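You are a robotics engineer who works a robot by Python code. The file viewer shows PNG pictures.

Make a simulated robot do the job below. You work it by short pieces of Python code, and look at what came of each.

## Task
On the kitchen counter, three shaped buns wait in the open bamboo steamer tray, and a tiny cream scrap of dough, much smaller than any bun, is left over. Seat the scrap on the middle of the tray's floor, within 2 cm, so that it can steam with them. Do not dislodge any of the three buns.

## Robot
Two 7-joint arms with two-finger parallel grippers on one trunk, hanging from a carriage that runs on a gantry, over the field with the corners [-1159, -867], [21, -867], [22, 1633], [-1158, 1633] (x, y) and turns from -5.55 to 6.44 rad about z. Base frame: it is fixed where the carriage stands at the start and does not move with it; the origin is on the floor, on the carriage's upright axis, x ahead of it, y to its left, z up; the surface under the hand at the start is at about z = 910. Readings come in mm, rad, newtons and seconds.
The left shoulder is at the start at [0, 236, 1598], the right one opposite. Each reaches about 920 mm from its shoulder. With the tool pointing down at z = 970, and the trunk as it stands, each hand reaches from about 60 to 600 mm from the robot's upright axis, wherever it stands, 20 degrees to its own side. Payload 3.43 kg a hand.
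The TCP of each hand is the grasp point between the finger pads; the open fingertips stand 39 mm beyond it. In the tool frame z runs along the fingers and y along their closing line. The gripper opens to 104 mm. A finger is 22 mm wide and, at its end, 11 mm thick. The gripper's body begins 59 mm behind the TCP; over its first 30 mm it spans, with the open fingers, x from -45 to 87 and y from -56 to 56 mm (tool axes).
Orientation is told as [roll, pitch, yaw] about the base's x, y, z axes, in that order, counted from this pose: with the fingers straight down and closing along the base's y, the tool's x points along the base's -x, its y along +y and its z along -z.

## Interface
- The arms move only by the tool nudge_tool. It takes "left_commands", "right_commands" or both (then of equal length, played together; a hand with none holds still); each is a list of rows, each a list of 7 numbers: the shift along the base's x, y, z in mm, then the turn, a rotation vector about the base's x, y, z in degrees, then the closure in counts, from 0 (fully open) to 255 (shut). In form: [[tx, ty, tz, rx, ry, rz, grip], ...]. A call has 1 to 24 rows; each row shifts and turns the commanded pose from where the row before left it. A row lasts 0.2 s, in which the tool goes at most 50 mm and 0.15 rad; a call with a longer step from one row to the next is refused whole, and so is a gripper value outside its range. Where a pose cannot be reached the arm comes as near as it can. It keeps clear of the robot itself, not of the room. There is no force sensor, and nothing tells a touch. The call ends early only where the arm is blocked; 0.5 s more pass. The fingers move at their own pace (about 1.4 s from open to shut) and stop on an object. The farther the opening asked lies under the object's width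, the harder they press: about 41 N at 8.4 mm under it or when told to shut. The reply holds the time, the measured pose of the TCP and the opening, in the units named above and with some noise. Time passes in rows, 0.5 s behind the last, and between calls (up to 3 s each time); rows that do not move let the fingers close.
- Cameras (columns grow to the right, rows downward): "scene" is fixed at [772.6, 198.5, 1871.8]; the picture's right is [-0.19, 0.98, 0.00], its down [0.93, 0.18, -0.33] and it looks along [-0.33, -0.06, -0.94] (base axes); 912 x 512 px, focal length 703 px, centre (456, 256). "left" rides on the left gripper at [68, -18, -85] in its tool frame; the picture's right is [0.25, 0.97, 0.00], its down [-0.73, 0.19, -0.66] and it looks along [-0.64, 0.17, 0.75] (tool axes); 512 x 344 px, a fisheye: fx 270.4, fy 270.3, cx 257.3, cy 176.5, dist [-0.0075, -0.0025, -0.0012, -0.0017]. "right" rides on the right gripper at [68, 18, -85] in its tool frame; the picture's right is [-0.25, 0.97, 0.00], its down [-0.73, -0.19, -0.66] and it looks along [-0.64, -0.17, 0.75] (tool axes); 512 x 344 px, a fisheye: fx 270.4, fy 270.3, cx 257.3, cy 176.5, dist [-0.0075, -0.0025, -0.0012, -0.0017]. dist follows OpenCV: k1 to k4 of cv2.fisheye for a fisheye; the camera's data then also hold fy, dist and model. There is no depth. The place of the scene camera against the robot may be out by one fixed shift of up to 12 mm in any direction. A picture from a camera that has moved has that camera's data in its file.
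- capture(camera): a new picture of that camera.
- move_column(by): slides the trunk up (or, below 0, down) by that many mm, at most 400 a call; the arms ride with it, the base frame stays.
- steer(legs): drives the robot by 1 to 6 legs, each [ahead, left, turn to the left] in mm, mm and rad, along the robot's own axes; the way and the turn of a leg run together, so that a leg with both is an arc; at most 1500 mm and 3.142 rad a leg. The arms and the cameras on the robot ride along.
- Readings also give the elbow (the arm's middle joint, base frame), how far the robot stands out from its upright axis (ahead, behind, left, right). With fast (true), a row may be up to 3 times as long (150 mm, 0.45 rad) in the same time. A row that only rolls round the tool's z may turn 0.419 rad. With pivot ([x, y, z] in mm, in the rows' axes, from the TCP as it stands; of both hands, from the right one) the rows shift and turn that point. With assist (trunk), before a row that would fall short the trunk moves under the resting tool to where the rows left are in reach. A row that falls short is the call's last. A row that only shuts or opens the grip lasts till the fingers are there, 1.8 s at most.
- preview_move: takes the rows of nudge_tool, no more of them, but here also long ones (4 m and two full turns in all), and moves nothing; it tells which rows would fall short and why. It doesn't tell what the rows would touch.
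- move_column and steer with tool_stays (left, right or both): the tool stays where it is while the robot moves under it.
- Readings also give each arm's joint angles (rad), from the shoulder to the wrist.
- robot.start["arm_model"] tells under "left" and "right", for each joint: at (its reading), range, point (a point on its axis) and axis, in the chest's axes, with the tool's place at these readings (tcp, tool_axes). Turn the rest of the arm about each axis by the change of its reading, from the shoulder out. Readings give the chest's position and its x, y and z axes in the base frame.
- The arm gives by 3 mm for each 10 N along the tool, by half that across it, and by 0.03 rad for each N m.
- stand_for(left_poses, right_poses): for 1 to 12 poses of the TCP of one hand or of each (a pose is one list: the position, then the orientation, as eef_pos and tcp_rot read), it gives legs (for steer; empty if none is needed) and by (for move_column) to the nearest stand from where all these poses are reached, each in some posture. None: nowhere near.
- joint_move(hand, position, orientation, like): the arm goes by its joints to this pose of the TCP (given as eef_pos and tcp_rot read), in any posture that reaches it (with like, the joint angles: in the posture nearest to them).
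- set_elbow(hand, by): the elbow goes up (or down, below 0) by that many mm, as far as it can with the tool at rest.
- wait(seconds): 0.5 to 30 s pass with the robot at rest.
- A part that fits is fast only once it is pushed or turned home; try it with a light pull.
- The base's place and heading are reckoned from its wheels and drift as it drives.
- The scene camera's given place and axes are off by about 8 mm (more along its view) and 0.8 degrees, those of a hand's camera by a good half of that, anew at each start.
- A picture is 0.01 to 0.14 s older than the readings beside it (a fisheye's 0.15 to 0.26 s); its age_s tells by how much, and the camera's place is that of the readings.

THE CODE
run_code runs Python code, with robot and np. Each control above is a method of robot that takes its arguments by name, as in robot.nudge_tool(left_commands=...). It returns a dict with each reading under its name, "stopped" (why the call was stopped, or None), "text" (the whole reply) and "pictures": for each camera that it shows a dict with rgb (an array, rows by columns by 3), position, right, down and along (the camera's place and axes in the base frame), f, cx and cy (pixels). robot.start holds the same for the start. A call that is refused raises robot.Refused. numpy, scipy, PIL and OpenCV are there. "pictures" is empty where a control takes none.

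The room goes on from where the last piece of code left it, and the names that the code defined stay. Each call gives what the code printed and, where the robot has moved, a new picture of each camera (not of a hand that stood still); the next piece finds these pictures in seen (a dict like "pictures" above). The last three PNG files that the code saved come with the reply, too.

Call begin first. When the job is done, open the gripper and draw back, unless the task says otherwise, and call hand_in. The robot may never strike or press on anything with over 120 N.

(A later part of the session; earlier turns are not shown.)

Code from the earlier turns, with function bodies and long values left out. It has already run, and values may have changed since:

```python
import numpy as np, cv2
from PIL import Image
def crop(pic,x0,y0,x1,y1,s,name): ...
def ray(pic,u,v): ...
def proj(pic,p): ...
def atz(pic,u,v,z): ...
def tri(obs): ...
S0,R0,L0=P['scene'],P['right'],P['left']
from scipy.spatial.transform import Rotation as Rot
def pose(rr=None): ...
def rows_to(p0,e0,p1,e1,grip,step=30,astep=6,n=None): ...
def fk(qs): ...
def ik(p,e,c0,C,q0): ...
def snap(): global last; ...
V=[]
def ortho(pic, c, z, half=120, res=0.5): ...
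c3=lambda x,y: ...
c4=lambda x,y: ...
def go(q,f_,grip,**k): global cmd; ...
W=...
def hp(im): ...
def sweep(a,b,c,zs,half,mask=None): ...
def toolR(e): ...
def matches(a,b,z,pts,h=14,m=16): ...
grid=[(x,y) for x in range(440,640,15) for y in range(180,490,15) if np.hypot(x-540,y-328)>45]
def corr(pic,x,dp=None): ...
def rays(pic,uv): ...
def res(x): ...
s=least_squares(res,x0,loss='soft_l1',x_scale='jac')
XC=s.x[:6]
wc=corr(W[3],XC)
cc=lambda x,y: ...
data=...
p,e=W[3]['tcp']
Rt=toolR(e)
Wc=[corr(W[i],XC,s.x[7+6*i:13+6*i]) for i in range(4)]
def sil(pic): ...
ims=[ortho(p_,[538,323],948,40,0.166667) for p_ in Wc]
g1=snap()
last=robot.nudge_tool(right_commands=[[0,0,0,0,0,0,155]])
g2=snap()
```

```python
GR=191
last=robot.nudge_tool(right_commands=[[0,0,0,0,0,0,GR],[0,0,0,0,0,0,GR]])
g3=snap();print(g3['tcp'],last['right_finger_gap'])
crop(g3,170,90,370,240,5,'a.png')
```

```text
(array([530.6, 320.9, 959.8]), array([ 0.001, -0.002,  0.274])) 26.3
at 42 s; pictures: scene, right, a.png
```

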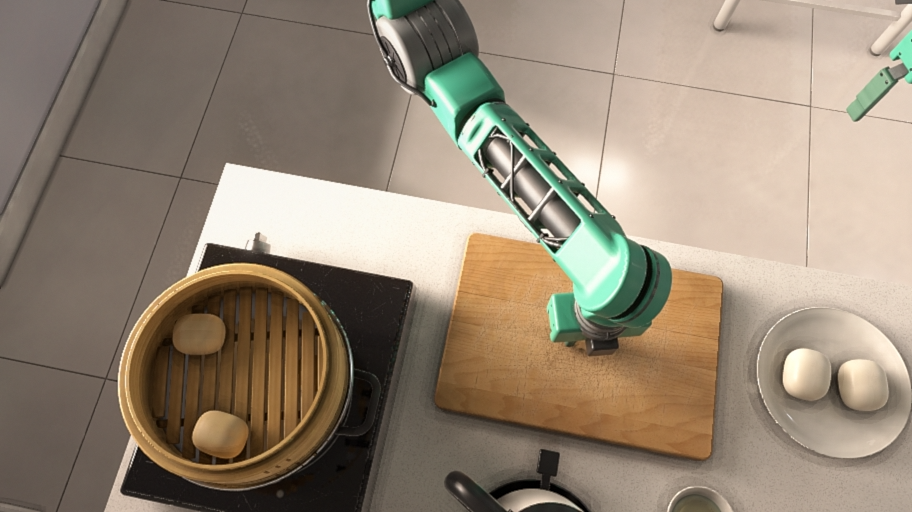

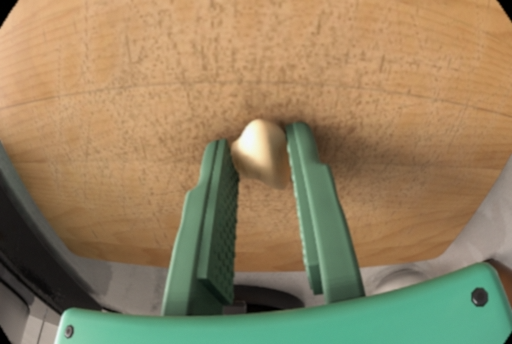

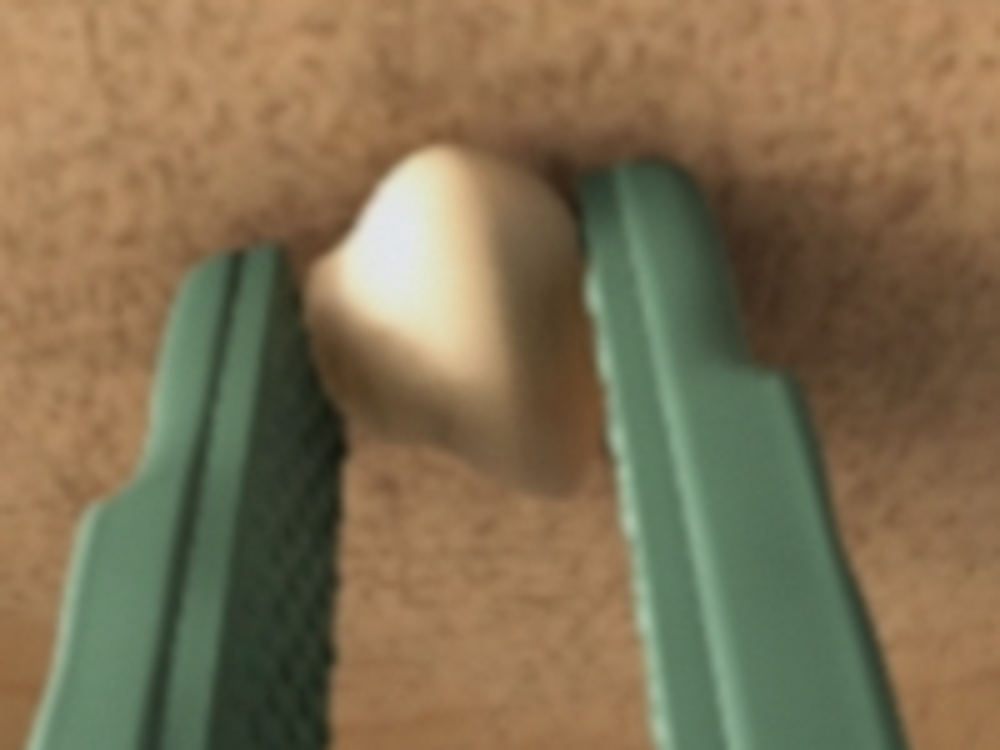

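```python
go([530.6,320.9,975],[0,0,0.28],GR,step=4)
g4=snap();print(g4['tcp'],last['right_finger_gap'])
crop(g4,170,90,370,240,5,'a.png')
```

```text
[530.5, 321.4, 975.6] [0.0, -0.001, 0.284] 26.3 [-0.239, 0.323, 0.278, 1.196, 2.332, 2.25, 2.813]
(array([530.4, 321.4, 975.4]), array([ 0.   , -0.001,  0.284])) 26.3
at 44 s; pictures: scene, right, a.png
```

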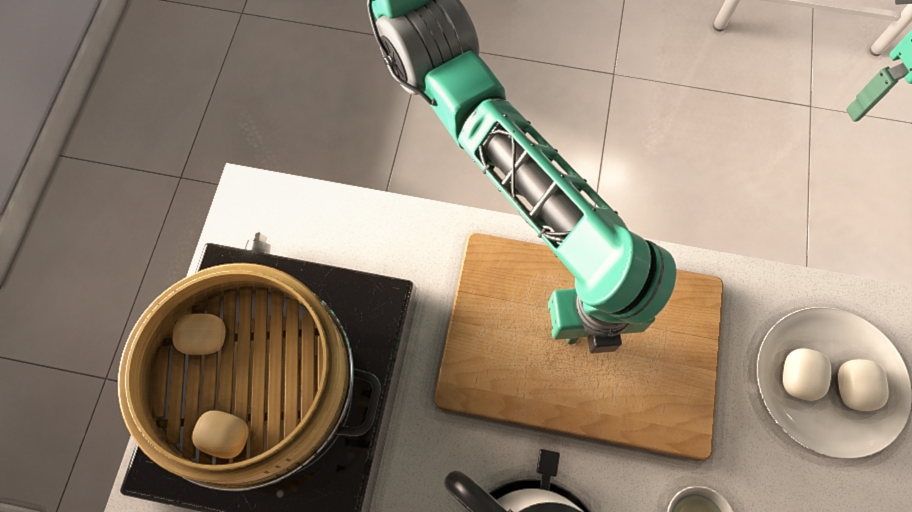

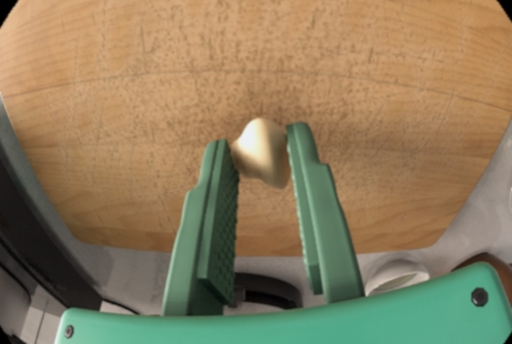

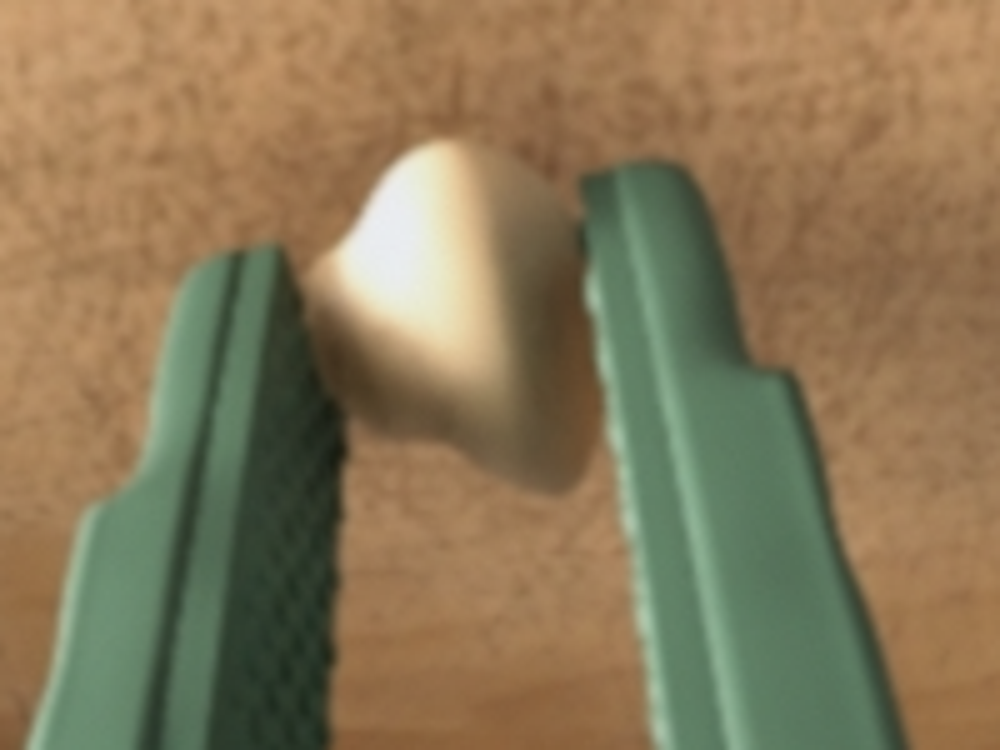

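```python
last=robot.wait(seconds=5)
g5=snap();print(g5['tcp'],last['right_finger_gap'])
def cr(p_): return np.array(Image.fromarray(p_['rgb'][105:200,220:305]).resize((85*5,95*5),Image.BICUBIC))
im=np.hstack([cr(g3),cr(g4),cr(g5)])
for y in (64,416): im[y,::3]=[255,0,0]
Image.fromarray(im).save('a.png')
```

```text
(array([530.4, 321.4, 975.3]), array([ 0.   , -0.001,  0.284])) 26.3
at 49 s; pictures: scene, a.png
```

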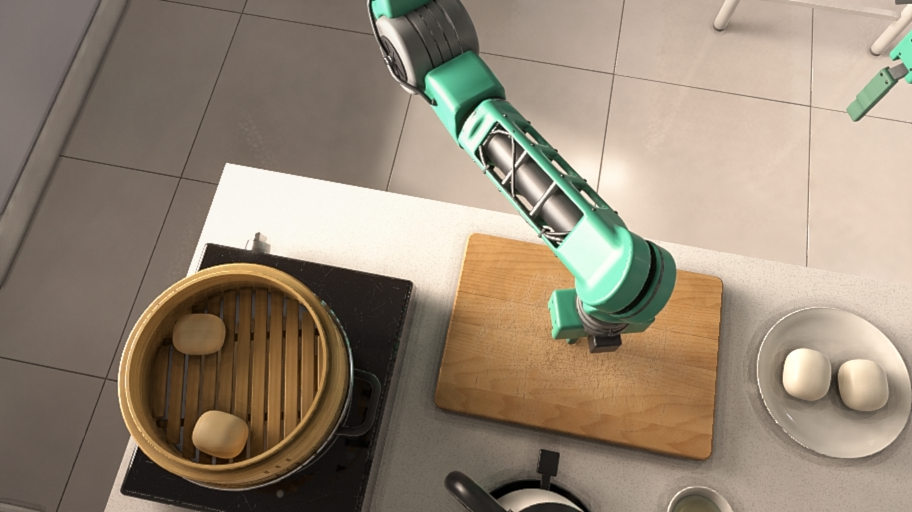

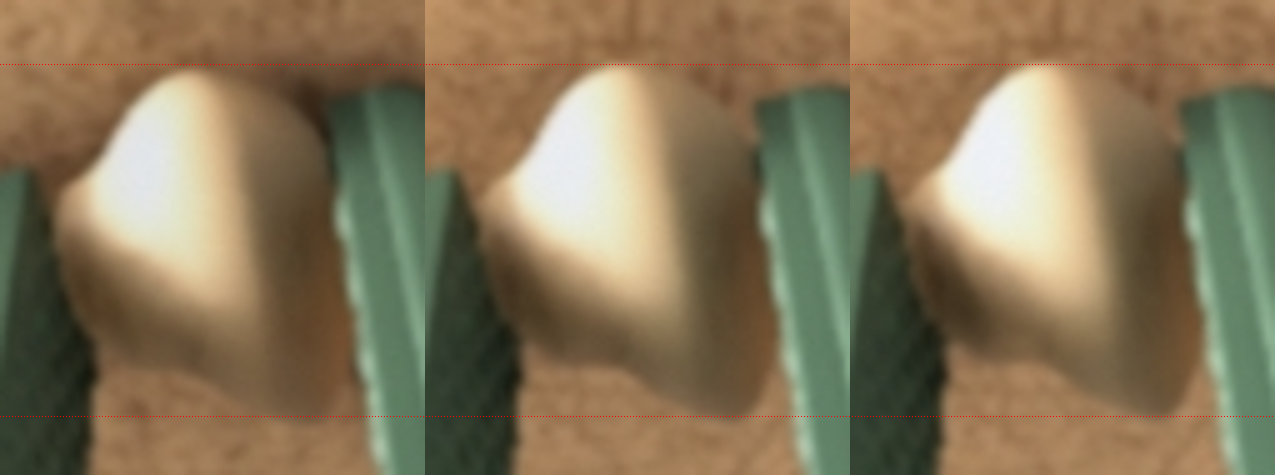

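```python
go([530.6,320.9,1050],[0,0,0.3],GR,step=12)
last=robot.move_column(by=185);print(last['text'])
g6=snap()
Image.fromarray(np.hstack([cr(g5),cr(g6)])).save('a.png')
```

```text
[530.5, 319.2, 1050.7] [0.005, 0.002, 0.299] 26.3 [-0.234, 0.305, 0.435, 1.213, 2.121, 2.552, 2.58]
time_s: 53.6
left_eef_pos: [154.3, 673.5, 1256.5]
left_tcp_rot: [0.002, 0.0, 0.525]
left_finger_gap: 103.8
left_joint angles: [0.375, -0.37, 0.979, 1.45, 1.843, 2.864, 1.468]
left_elbow: [-62.3, 397.6, 1325.5]
right_eef_pos: [531.2, 319.3, 1235.6]
right_tcp_rot: [0.003, 0.002, 0.299]
right_finger_gap: 26.3
right_joint angles: [-0.236, 0.284, 0.496, 1.173, 2.124, 2.548, 2.583]
right_elbow: [268.3, 64.7, 1347.0]
trunk travel left (down, up): [-605.0, 35.0]
robot x, y, heading: [13.4, 141.3, 0.521]
stands out: [598.0, 141.0, 454.0, 321.0]
chest position: [14.4, 145.3, 1587.6]
chest axes: [[0.8649, 0.5019, 0.0], [-0.5019, 0.8649, 0.0], [0.0, 0.0, 1.0]]
at 54 s; pictures: scene, right, left, a.png
```

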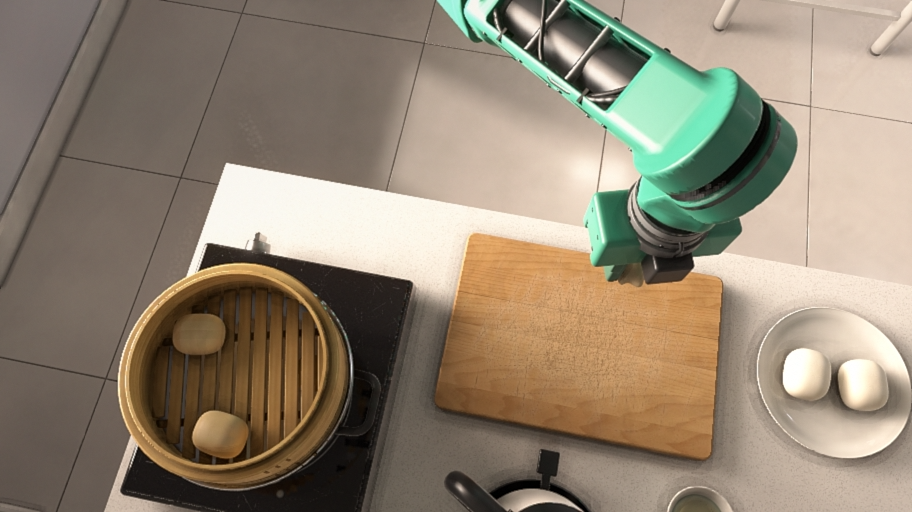

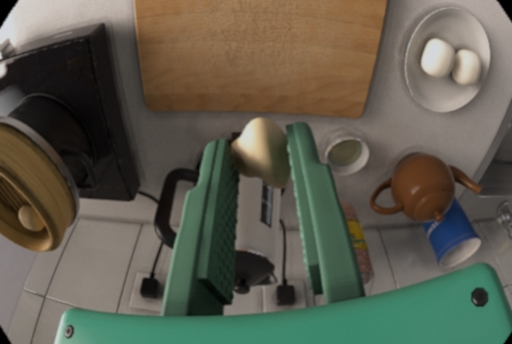

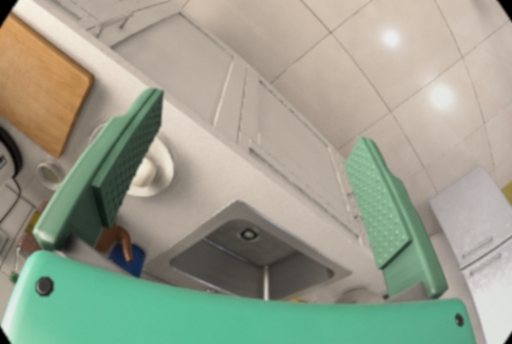

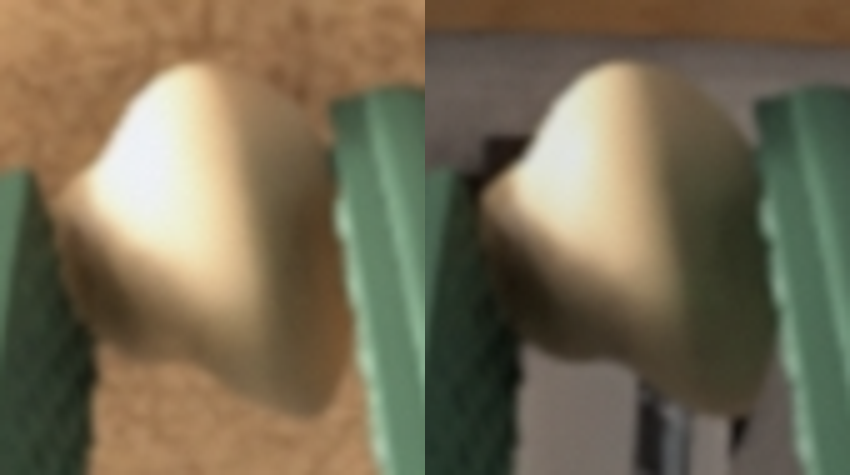

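```python
ok=go([580,130,1236],[0,0,0.42],GR,step=16) and go([682,-58,1236],[0,0,0.5],GR,step=16)
T=[snap()]
if ok and go([682,-58,1180],[0,0,0.5],GR,step=10): T.append(snap())
for i,v in enumerate(T): crop(v,100,0,420,260,3,f'v{i}.png')
```

```text
[579.6, 129.5, 1234.3] [0.0, -0.002, 0.418] 26.3 [0.126, -0.03, 0.714, 1.318, 2.019, 2.67, 2.002]
[680.6, -56.8, 1238.1] [0.003, 0.002, 0.502] 26.3 [0.524, 0.229, 0.623, 1.084, 2.145, 2.52, 1.642]
[682.7, -59.6, 1178.1] [0.002, -0.006, 0.503] 26.3 [0.527, 0.248, 0.473, 1.1, 2.309, 2.292, 1.803]
at 63 s; pictures: scene, right, v0.png, v1.png
```

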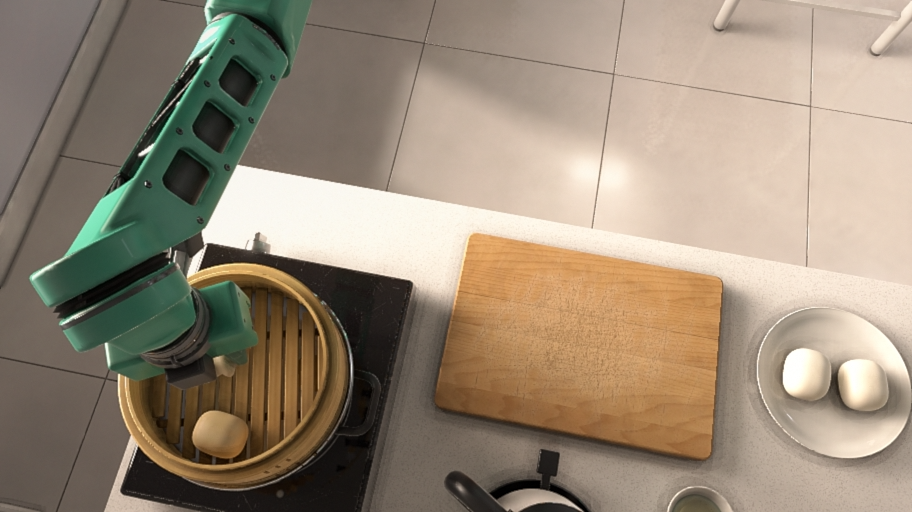

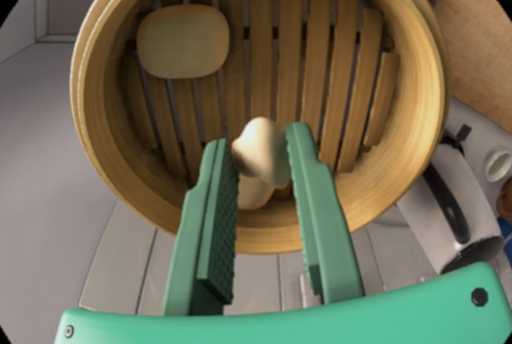

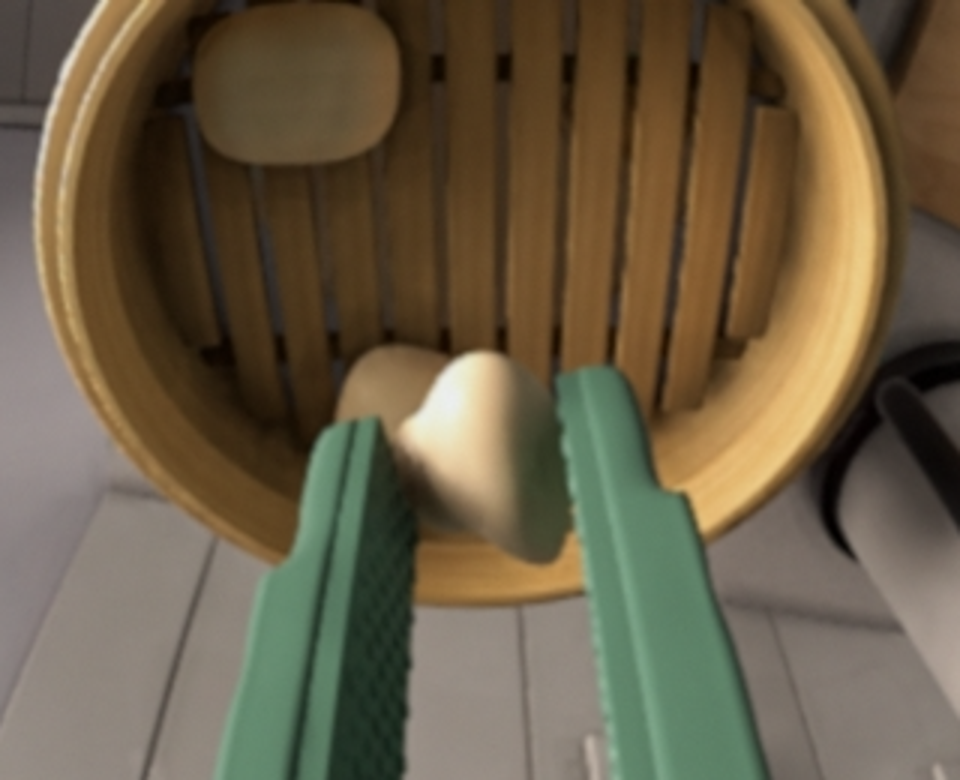

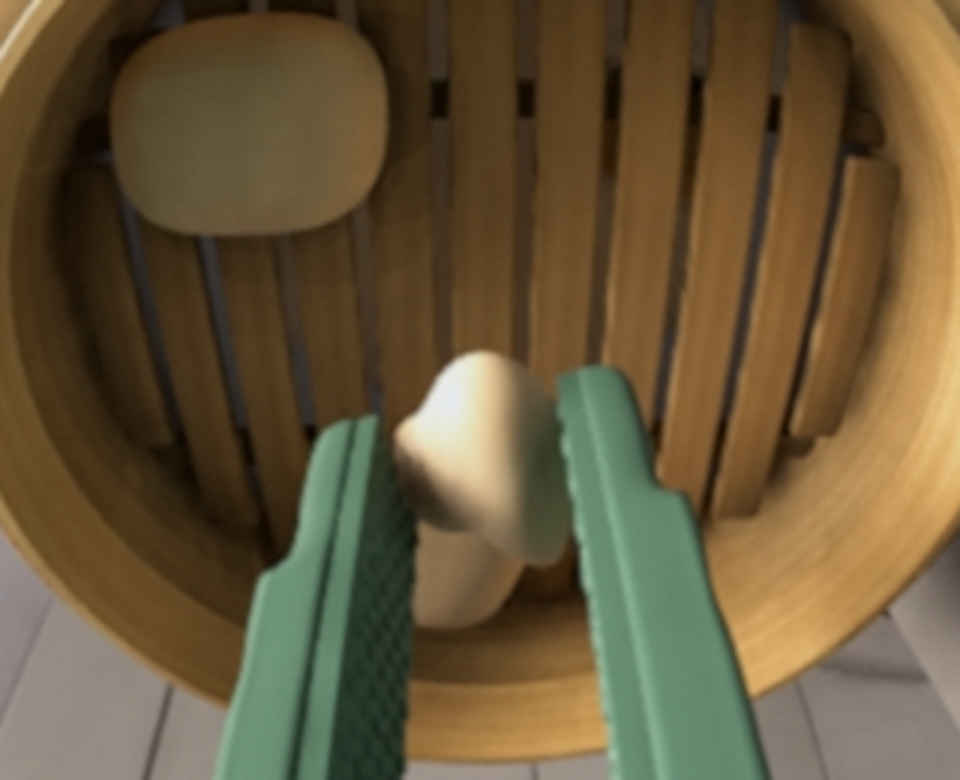

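```python
Tc=[corr(t,XC) for t in T];Vc=[corr(t,XC) for t in V]
prs={'11n_in':((757,108),(847,157)),'11n_out':((797,108),(896,162)),'11f_in':((727,338),(795,434)),'11f_out':((765,340),(832,434)),'1n_in':((183,113),(108,165)),'1f_in':((217,343),(174,444)),'10f':((700,405),(756,515)),'10n':((712,5),(792,26))}
for k,(a,b) in prs.items(): print(k,tri([(Tc[0],*c3(*a)),(Tc[1],*c3(*b))]))
def hp2(im):
    g=np.log(cv2.cvtColor(im,cv2.COLOR_RGB2GRAY).astype(np.float32)+10)
    return cv2.GaussianBlur(g,(0,0),1.2)-cv2.GaussianBlur(g,(0,0),8)
def sw(a,b,c,half):
    best=[]
    for z in np.arange(1088,1112,1.):
        A,B=hp2(ortho(a,c,z,half)),hp2(ortho(b,c,z,half))
        best.append((np.corrcoef(A.ravel(),B.ravel())[0,1],z))
    return max(best)
for nm,a,b in (('T0T1',Tc[0],Tc[1]),('V0T1',Vc[0],Tc[1]),('V1T1',Vc[1],Tc[1]),('V0V1',Vc[0],Vc[1])):
    print(nm,[np.round(sw(a,b,c,14),2) for c in ([660,-45],[675,5],[690,20],[710,-115])])
ims=[ortho(p_,[686,-55],1099) for p_ in (Vc[0],Vc[1],Tc[0],Tc[1])]
for im in ims: cv2.drawMarker(im,(240,240),(255,0,0),cv2.MARKER_CROSS,20,1);cv2.circle(im,(240,240),196,(255,0,0),1)
Image.fromarray(np.vstack([np.hstack(ims[:2]),np.hstack(ims[2:])])).save('a.png')
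```

```text
11n_in (array([ 633.1,   18.7, 1085.7]), [np.float64(0.6), np.float64(0.6)])
11n_out (array([ 628.3,   28.4, 1090.9]), [np.float64(0.9), np.float64(0.9)])
11f_in (array([ 706. ,   35.7, 1094.1]), [np.float64(0.2), np.float64(0.2)])
11f_out (array([ 706.4,   52.6, 1086.2]), [np.float64(0.9), np.float64(0.9)])
1n_in (array([ 668.6, -137.8, 1110.3]), [np.float64(0.2), np.float64(0.2)])
1f_in (array([ 743.4, -122.6, 1101.1]), [np.float64(0.4), np.float64(0.4)])
10f (array([ 729. ,   32.9, 1101.8]), [np.float64(0.7), np.float64(0.7)])
10n (array([ 6.0820e+02, -8.0000e-01,  1.0717e+03]), [np.float64(1.2), np.float64(1.2)])
T0T1 [array([8.900e-01, 1.088e+03]), array([9.700e-01, 1.088e+03]), array([9.500e-01, 1.088e+03]), array([9.600e-01, 1.105e+03])]
V0T1 [array([7.20e-01, 1.09e+03]), array([9.8e-01, 1.1e+03]), array([9.500e-01, 1.098e+03]), array([8.000e-01, 1.093e+03])]
V1T1 [array([9.20e-01, 1.09e+03]), array([9.600e-01, 1.091e+03]), array([9.70e-01, 1.09e+03]), array([8.900e-01, 1.096e+03])]
V0V1 [array([7.60e-01, 1.09e+03]), array([9.500e-01, 1.088e+03]), array([9.300e-01, 1.088e+03]), array([7.300e-01, 1.093e+03])]
at 63 s; pictures: a.png
```

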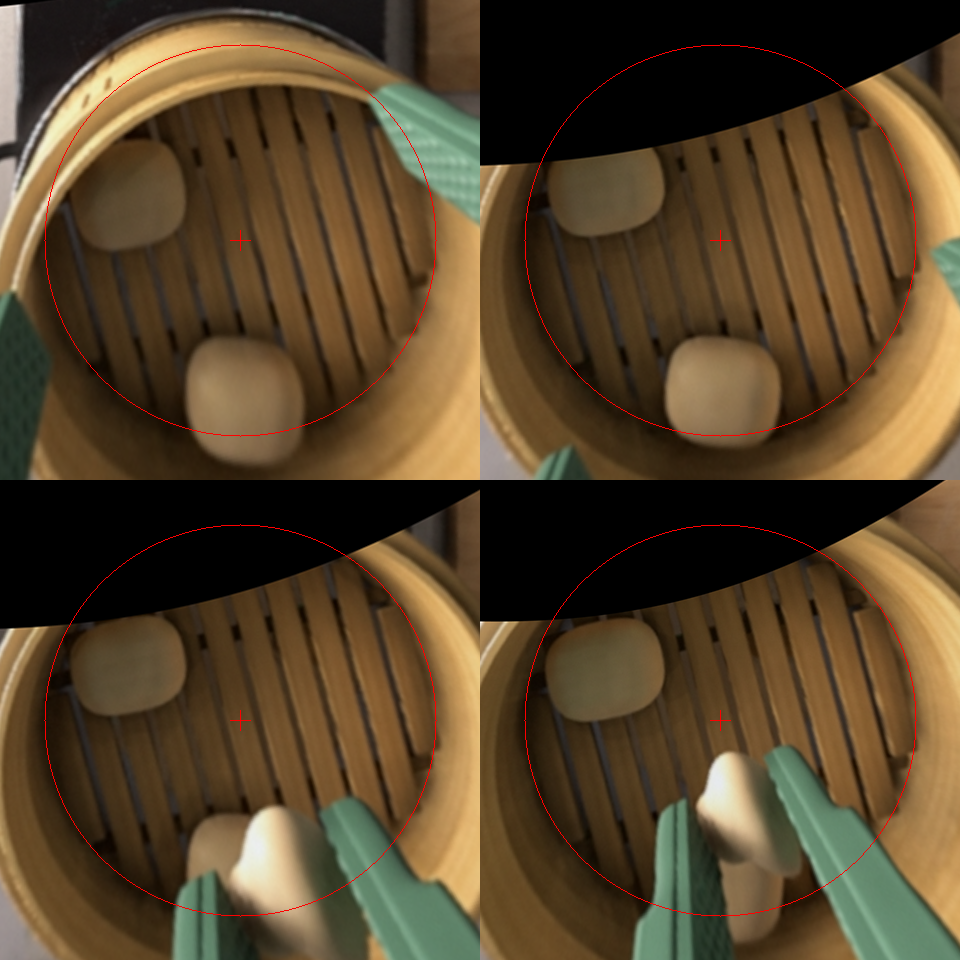

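```python
# scrap centre relative to TCP, from the pick
off=Rot.from_euler('z',-0.28).apply([533.9-530.6,323.3-320.9,0]);tg=np.array([686,-55,0])-Rot.from_euler('z',0.5).apply(off);print(tg)
go([tg[0],tg[1],1142],[0,0,0.5],GR,step=8)
T.append(snap());Tc=[corr(t,XC) for t in T];print(T[-1]['tcp'])
crop(T[-1],60,0,460,260,3,'a.png')
th=np.radians(14.5);ax=np.array([np.cos(th),np.sin(th),0]);ay=np.array([-np.sin(th),np.cos(th),0])
def prof(pic,z,a0,a1):
    ys=np.arange(-100,100,0.1);xs=np.arange(a0,a1,0.5)
    Pp=np.array([686,-55,z])+xs[:,None,None]*ax+ys[None,:,None]*ay
    uv=proj(pic,Pp.reshape(-1,3)).astype(np.float32).reshape(len(xs),len(ys),2)
    im=cv2.remap(pic['rgb'],uv[...,0].copy(),uv[...,1].copy(),cv2.INTER_CUBIC).astype(float)
    return ys,((im[...,0]-im[...,2])).mean(0)
from scipy.signal import find_peaks
from scipy.ndimage import gaussian_filter1d as gf
for nm,pic in (('V0',Vc[0]),('V1',Vc[1]),('T0',Tc[0]),('T1',Tc[1]),('T2',Tc[2])):
    ys,pr=prof(pic,1097,2,12) if nm!='T2' else prof(pic,1097,-2,8)
    pk,_=find_peaks(-gf(pr,8),prominence=6,distance=100)
    print(nm,pic['position'].round(1),ys[pk].round(1))
```

```text
[683.30328951 -58.06231163   0.        ]
[683.3, -57.5, 1141.2] [0.004, 0.004, 0.501] 26.3 [0.522, 0.274, 0.398, 1.066, 2.382, 2.171, 1.885]
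(array([ 683.3,  -57.5, 1141.4]), array([0.004, 0.003, 0.501]))
V0 [ 543.3 -109.3 1325.1] [-81.  -63.1 -45.6 -28.2 -10.6   6.7  24.2  42.   59.8  77.3  93.3]
V1 [ 620.3  -69.6 1326.2] [-79.8 -62.3 -44.6 -26.9  -9.7   7.9  25.4  43.3  60.8  78.7  96.1]
T0 [ 613.   -74.3 1322.7] [-78.6 -61.2 -43.7 -26.   -8.9   8.6  26.1  43.7  61.4  79.   96.3]
T1 [ 614.9  -77.1 1262.9] [-79.2 -61.9 -44.5 -26.9  -9.8   7.6  25.   42.6  60.2  77.5  95. ]
T2 [ 615.4  -74.4 1228.8] [-78.7 -61.1 -43.9 -25.8  24.7  43.7  61.1  78.6  96.4]
at 65 s; pictures: scene, right, a.png
```

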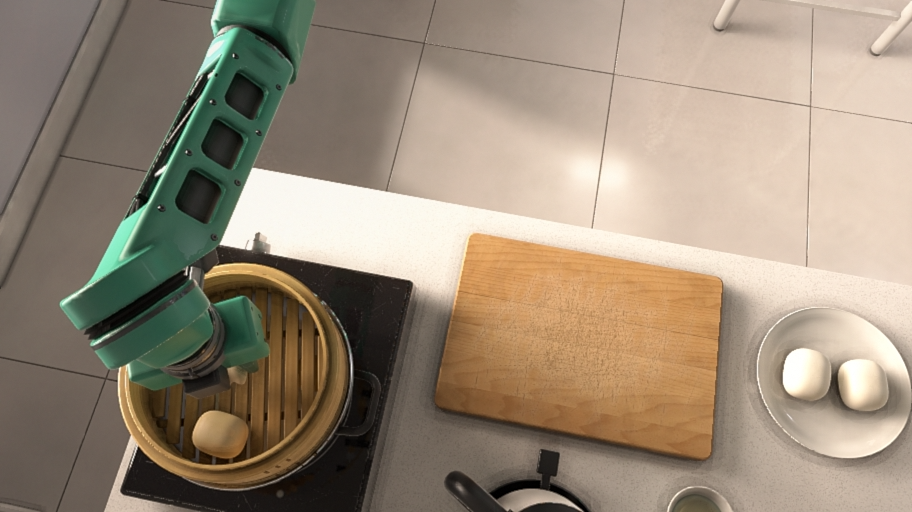

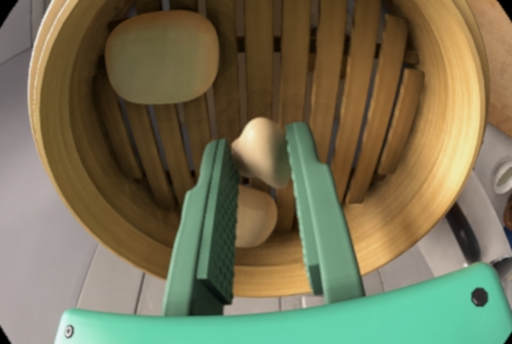

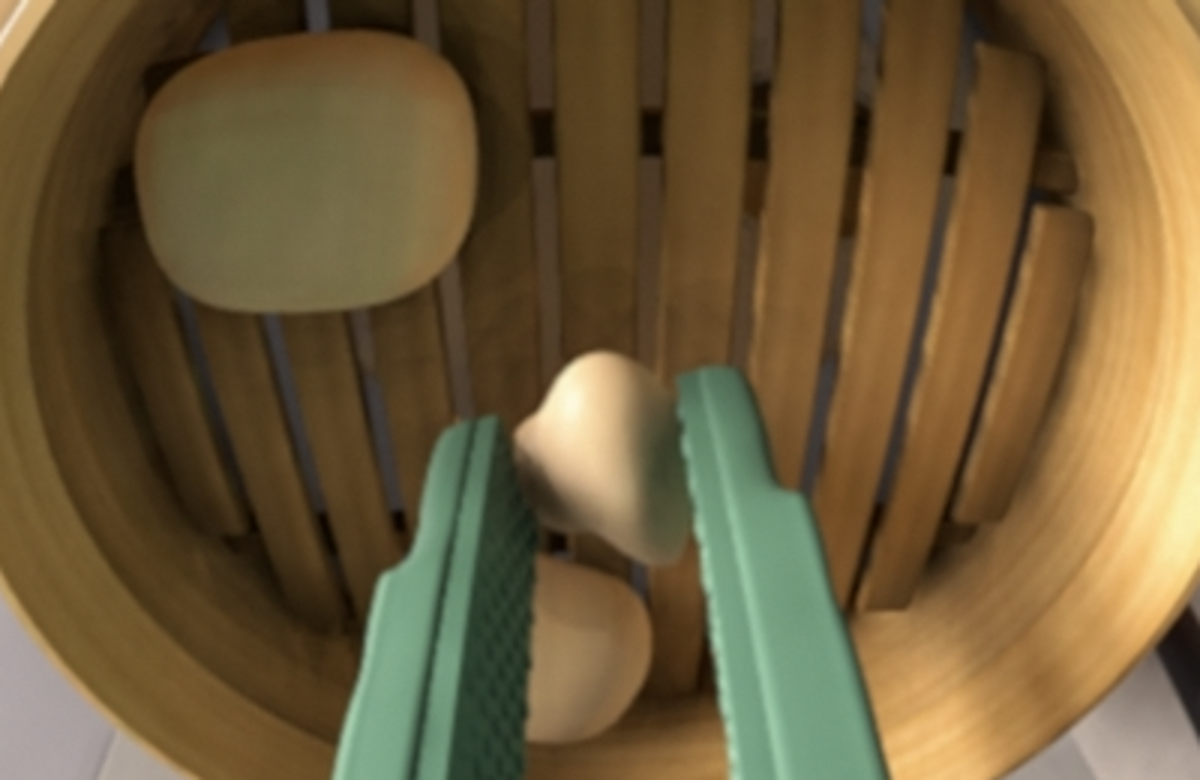

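```python
go([tg[0],tg[1],1126],[0,0,0.5],GR,step=4);T.append(snap())
go([tg[0],tg[1],1120],[0,0,0.5],GR,step=2);T.append(snap())
Tc=[corr(t,XC) for t in T]
for pic in Tc[2:]:
    ys,pr=prof(pic,1097,0,10)
    pk,_=find_peaks(-gf(pr,8),prominence=6,distance=100)
    print(pic['tcp'][0],pic['position'].round(1),ys[pk].round(1))
im=np.hstack([cr(t) for t in T[2:]])
for y in (64,416): im[y,::3]=[255,0,0]
Image.fromarray(im).save('a.png')
crop(T[-1],60,0,460,260,3,'b.png')
```

```text
[684.5, -58.1, 1129.0] [-0.007, -0.001, 0.5] 26.3 [0.522, 0.276, 0.372, 1.063, 2.412, 2.112, 1.92]
[682.8, -57.9, 1118.7] [0.003, 0.004, 0.501] 26.3 [0.524, 0.286, 0.354, 1.047, 2.431, 2.089, 1.932]
[ 683.3  -57.5 1141.4] [ 615.4  -74.4 1228.8] [-78.8 -61.1 -43.8 -25.9  21.6  43.7  61.1  78.6  96.4]
[ 684.5  -58.1 1129.1] [ 615.8  -74.3 1213.8] [-95.9 -78.1 -60.6 -43.2 -25.5  18.8  43.7  61.   78.5  95.8]
[ 682.9  -57.9 1118.9] [ 615.1  -75.5 1204.3] [-96.5 -79.  -61.6 -44.2 -21.2  19.2  42.4  59.6  77.   94.4]
at 68 s; pictures: scene, right, a.png, b.png
```

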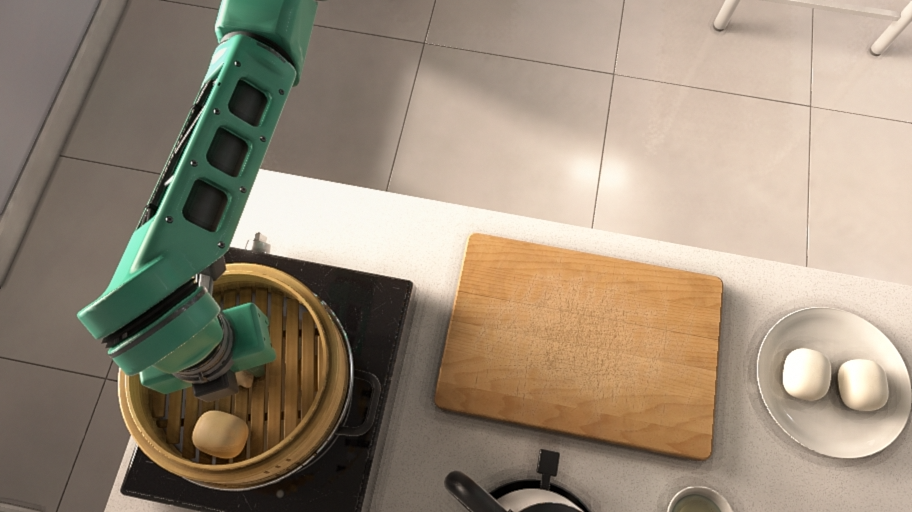

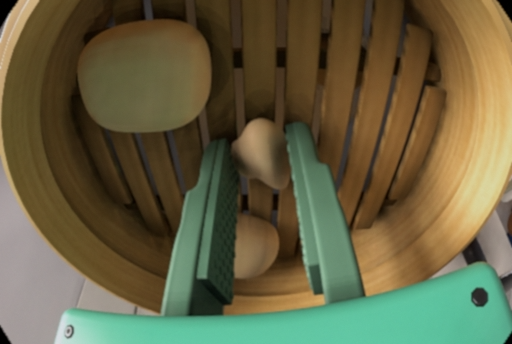

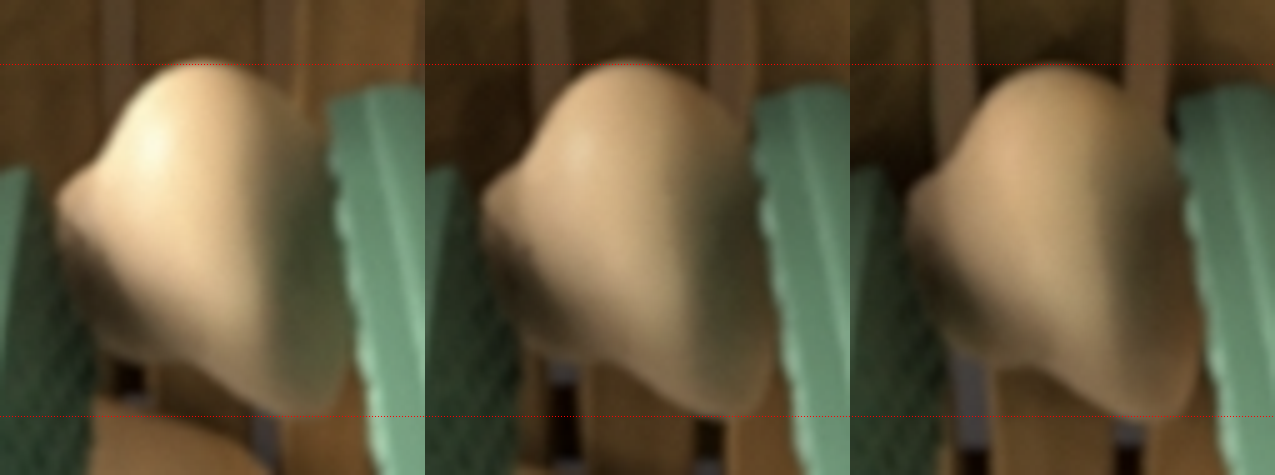

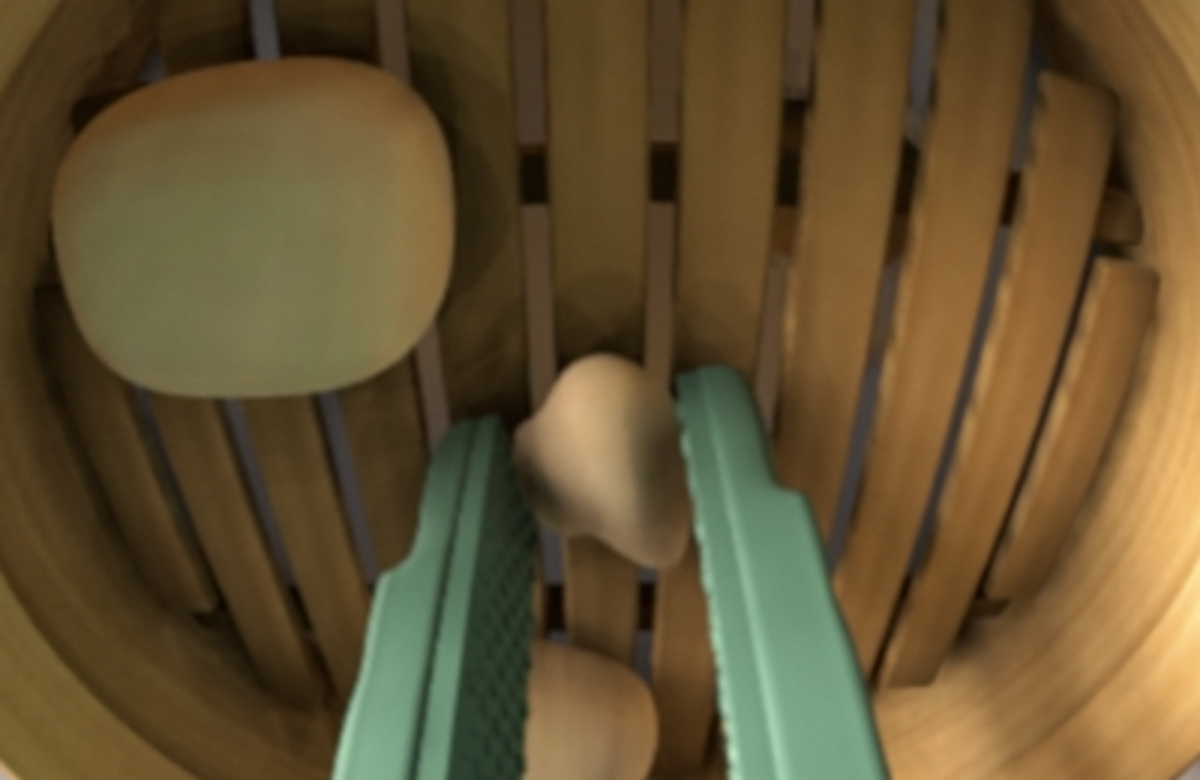

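```python
last=robot.nudge_tool(right_commands=[[0,0,0,0,0,0,162],[0,0,0,0,0,0,162]])
t5=snap();print(t5['tcp'],last['right_finger_gap'])
crop(t5,160,70,370,240,5,'a.png')
```

```text
(array([ 682.9,  -57.9, 1118.9]), array([0.005, 0.004, 0.504])) 37.8
at 70 s; pictures: scene, right, a.png
```

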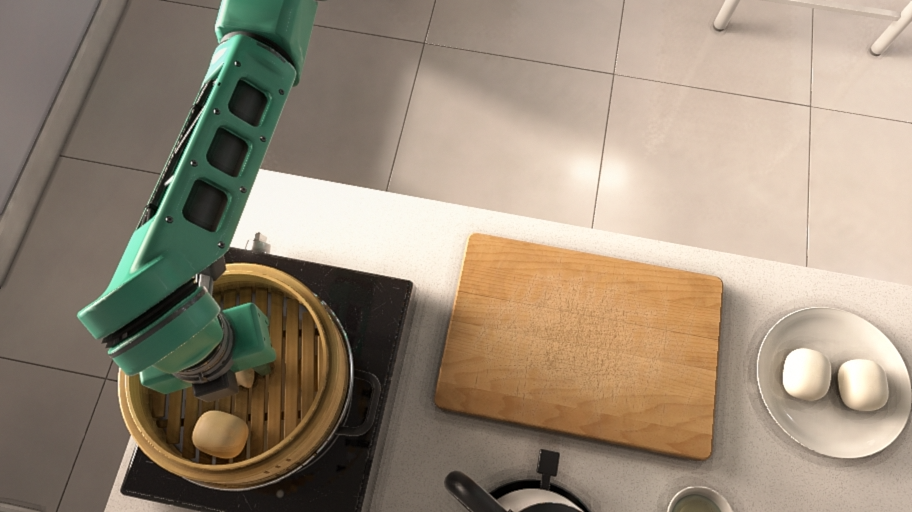

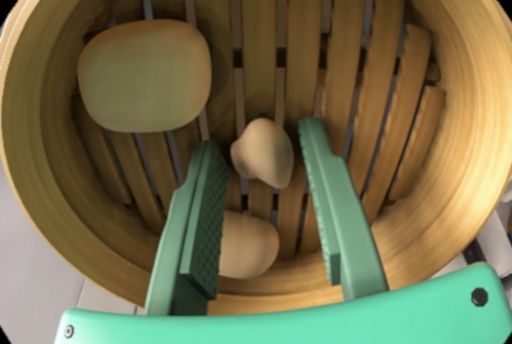

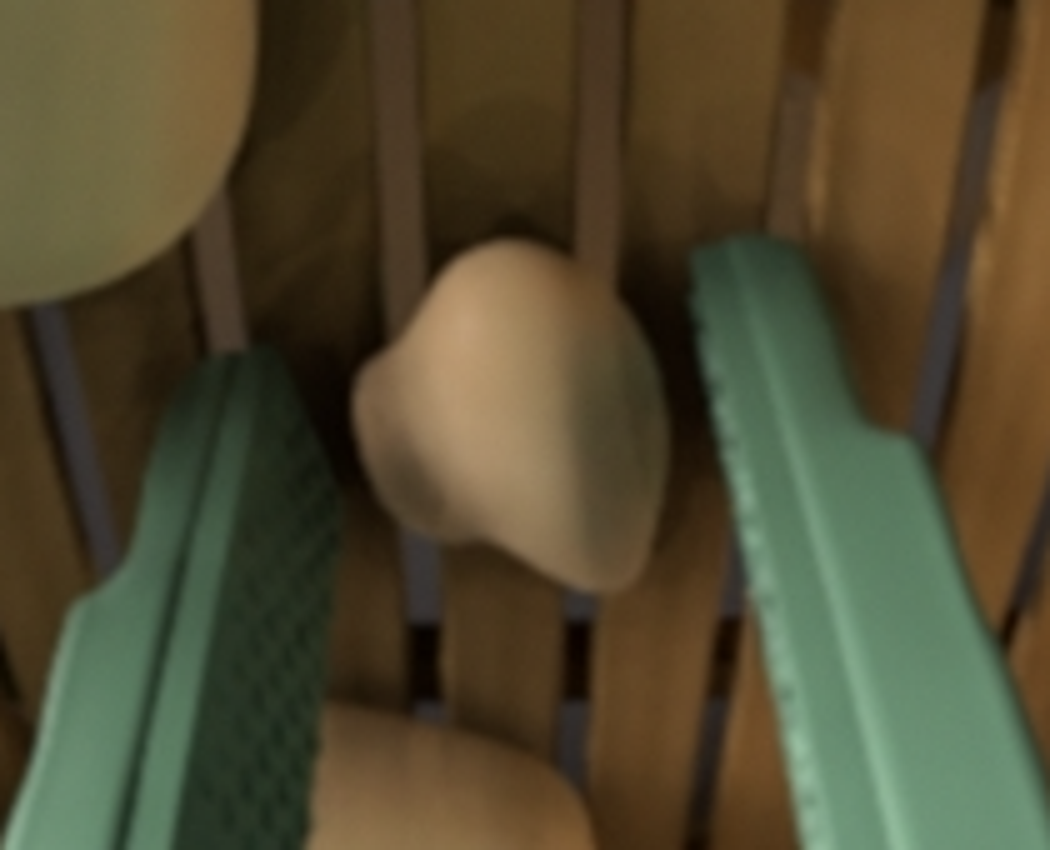

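```python
go([683,-58,1145],[0,0,0.5],162,step=5)
go([683,-58,1240],[0,0,0.5],162,step=16)
last=robot.nudge_tool(right_commands=[[0,0,0,0,0,0,0]])
E=[snap()]
go([610,-92,1245],[0,0,0.5],0);E.append(snap())
go([480,-60,1270],[0,0,0.5],0)
last=robot.wait(seconds=3)
SE=robot.capture(camera='scene')['pictures']['scene']
Ec=[corr(t,XC) for t in E]
ims=[ortho(p_,[686,-55],1105) for p_ in Ec]
for im in ims: cv2.drawMarker(im,(240,240),(255,0,0),cv2.MARKER_CROSS,20,1);cv2.circle(im,(240,240),40,(255,0,0),1)
Image.fromarray(np.hstack(ims)).save('a.png')
Image.fromarray(np.hstack([cv2.resize(p_['rgb'][245:505,105:385],None,fx=2,fy=2,interpolation=cv2.INTER_CUBIC) for p_ in (S0,SE)])).save('b.png')
```

```text
[683.8, -58.9, 1145.4] [-0.001, -0.005, 0.491] 37.8 [0.525, 0.265, 0.403, 1.082, 2.386, 2.171, 1.89]
[681.7, -54.8, 1239.2] [0.001, 0.0, 0.503] 37.8 [0.517, 0.237, 0.606, 1.098, 2.136, 2.529, 1.642]
[610.1, -95.6, 1245.8] [0.001, 0.0, 0.503] 103.6 [0.602, -0.091, 0.812, 1.285, 2.012, 2.679, 1.433]
[482.4, -58.7, 1270.3] [-0.005, 0.001, 0.497] 103.6 [0.52, -0.728, 1.14, 1.593, 2.007, 2.677, 1.518]
at 82 s; pictures: scene, right, a.png, b.png
```

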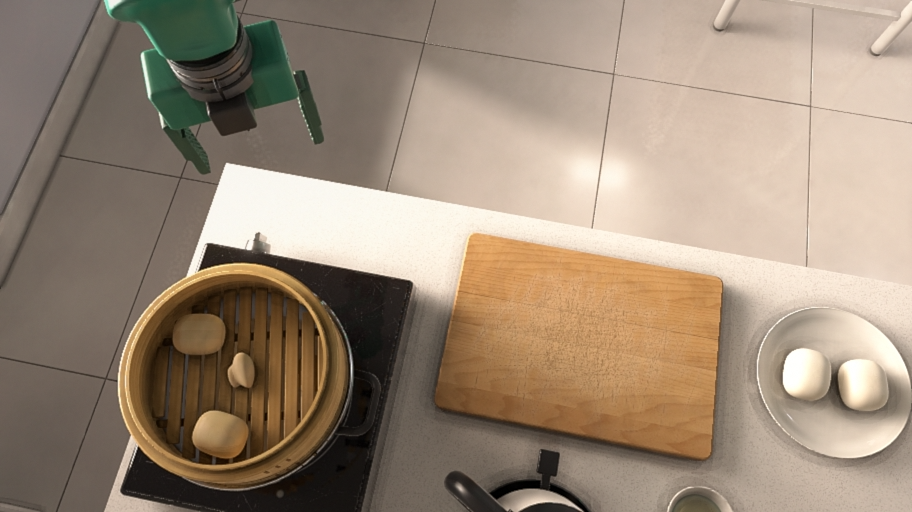

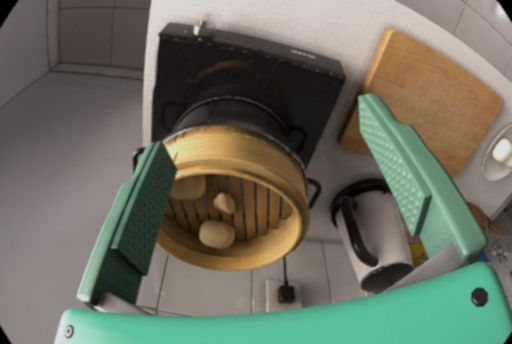

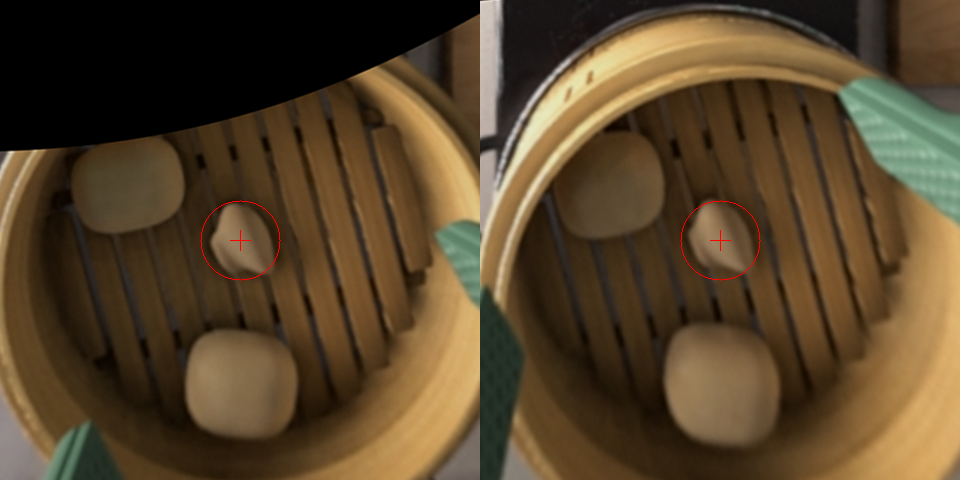

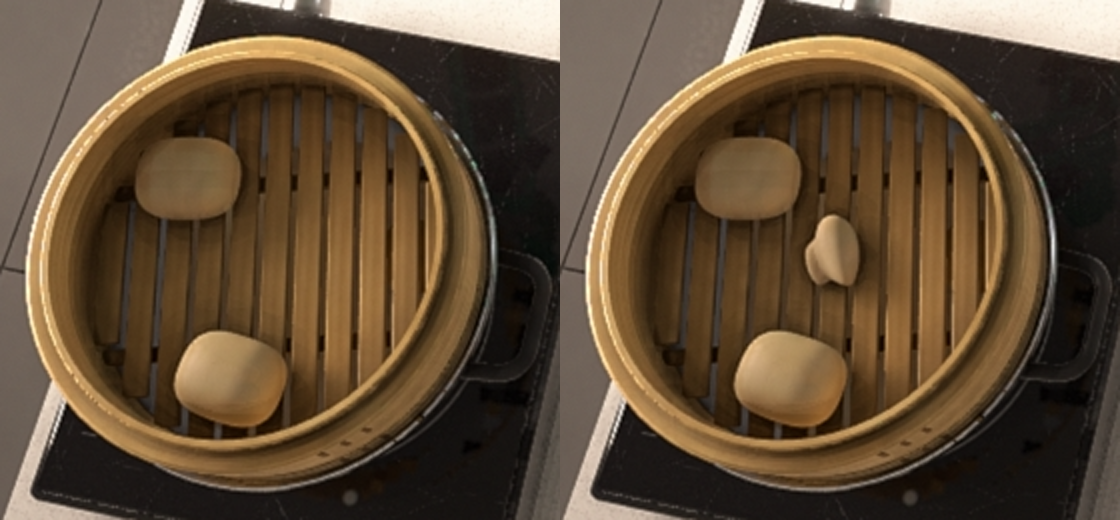

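Request:
hand_in()

```text
Handed in.
```

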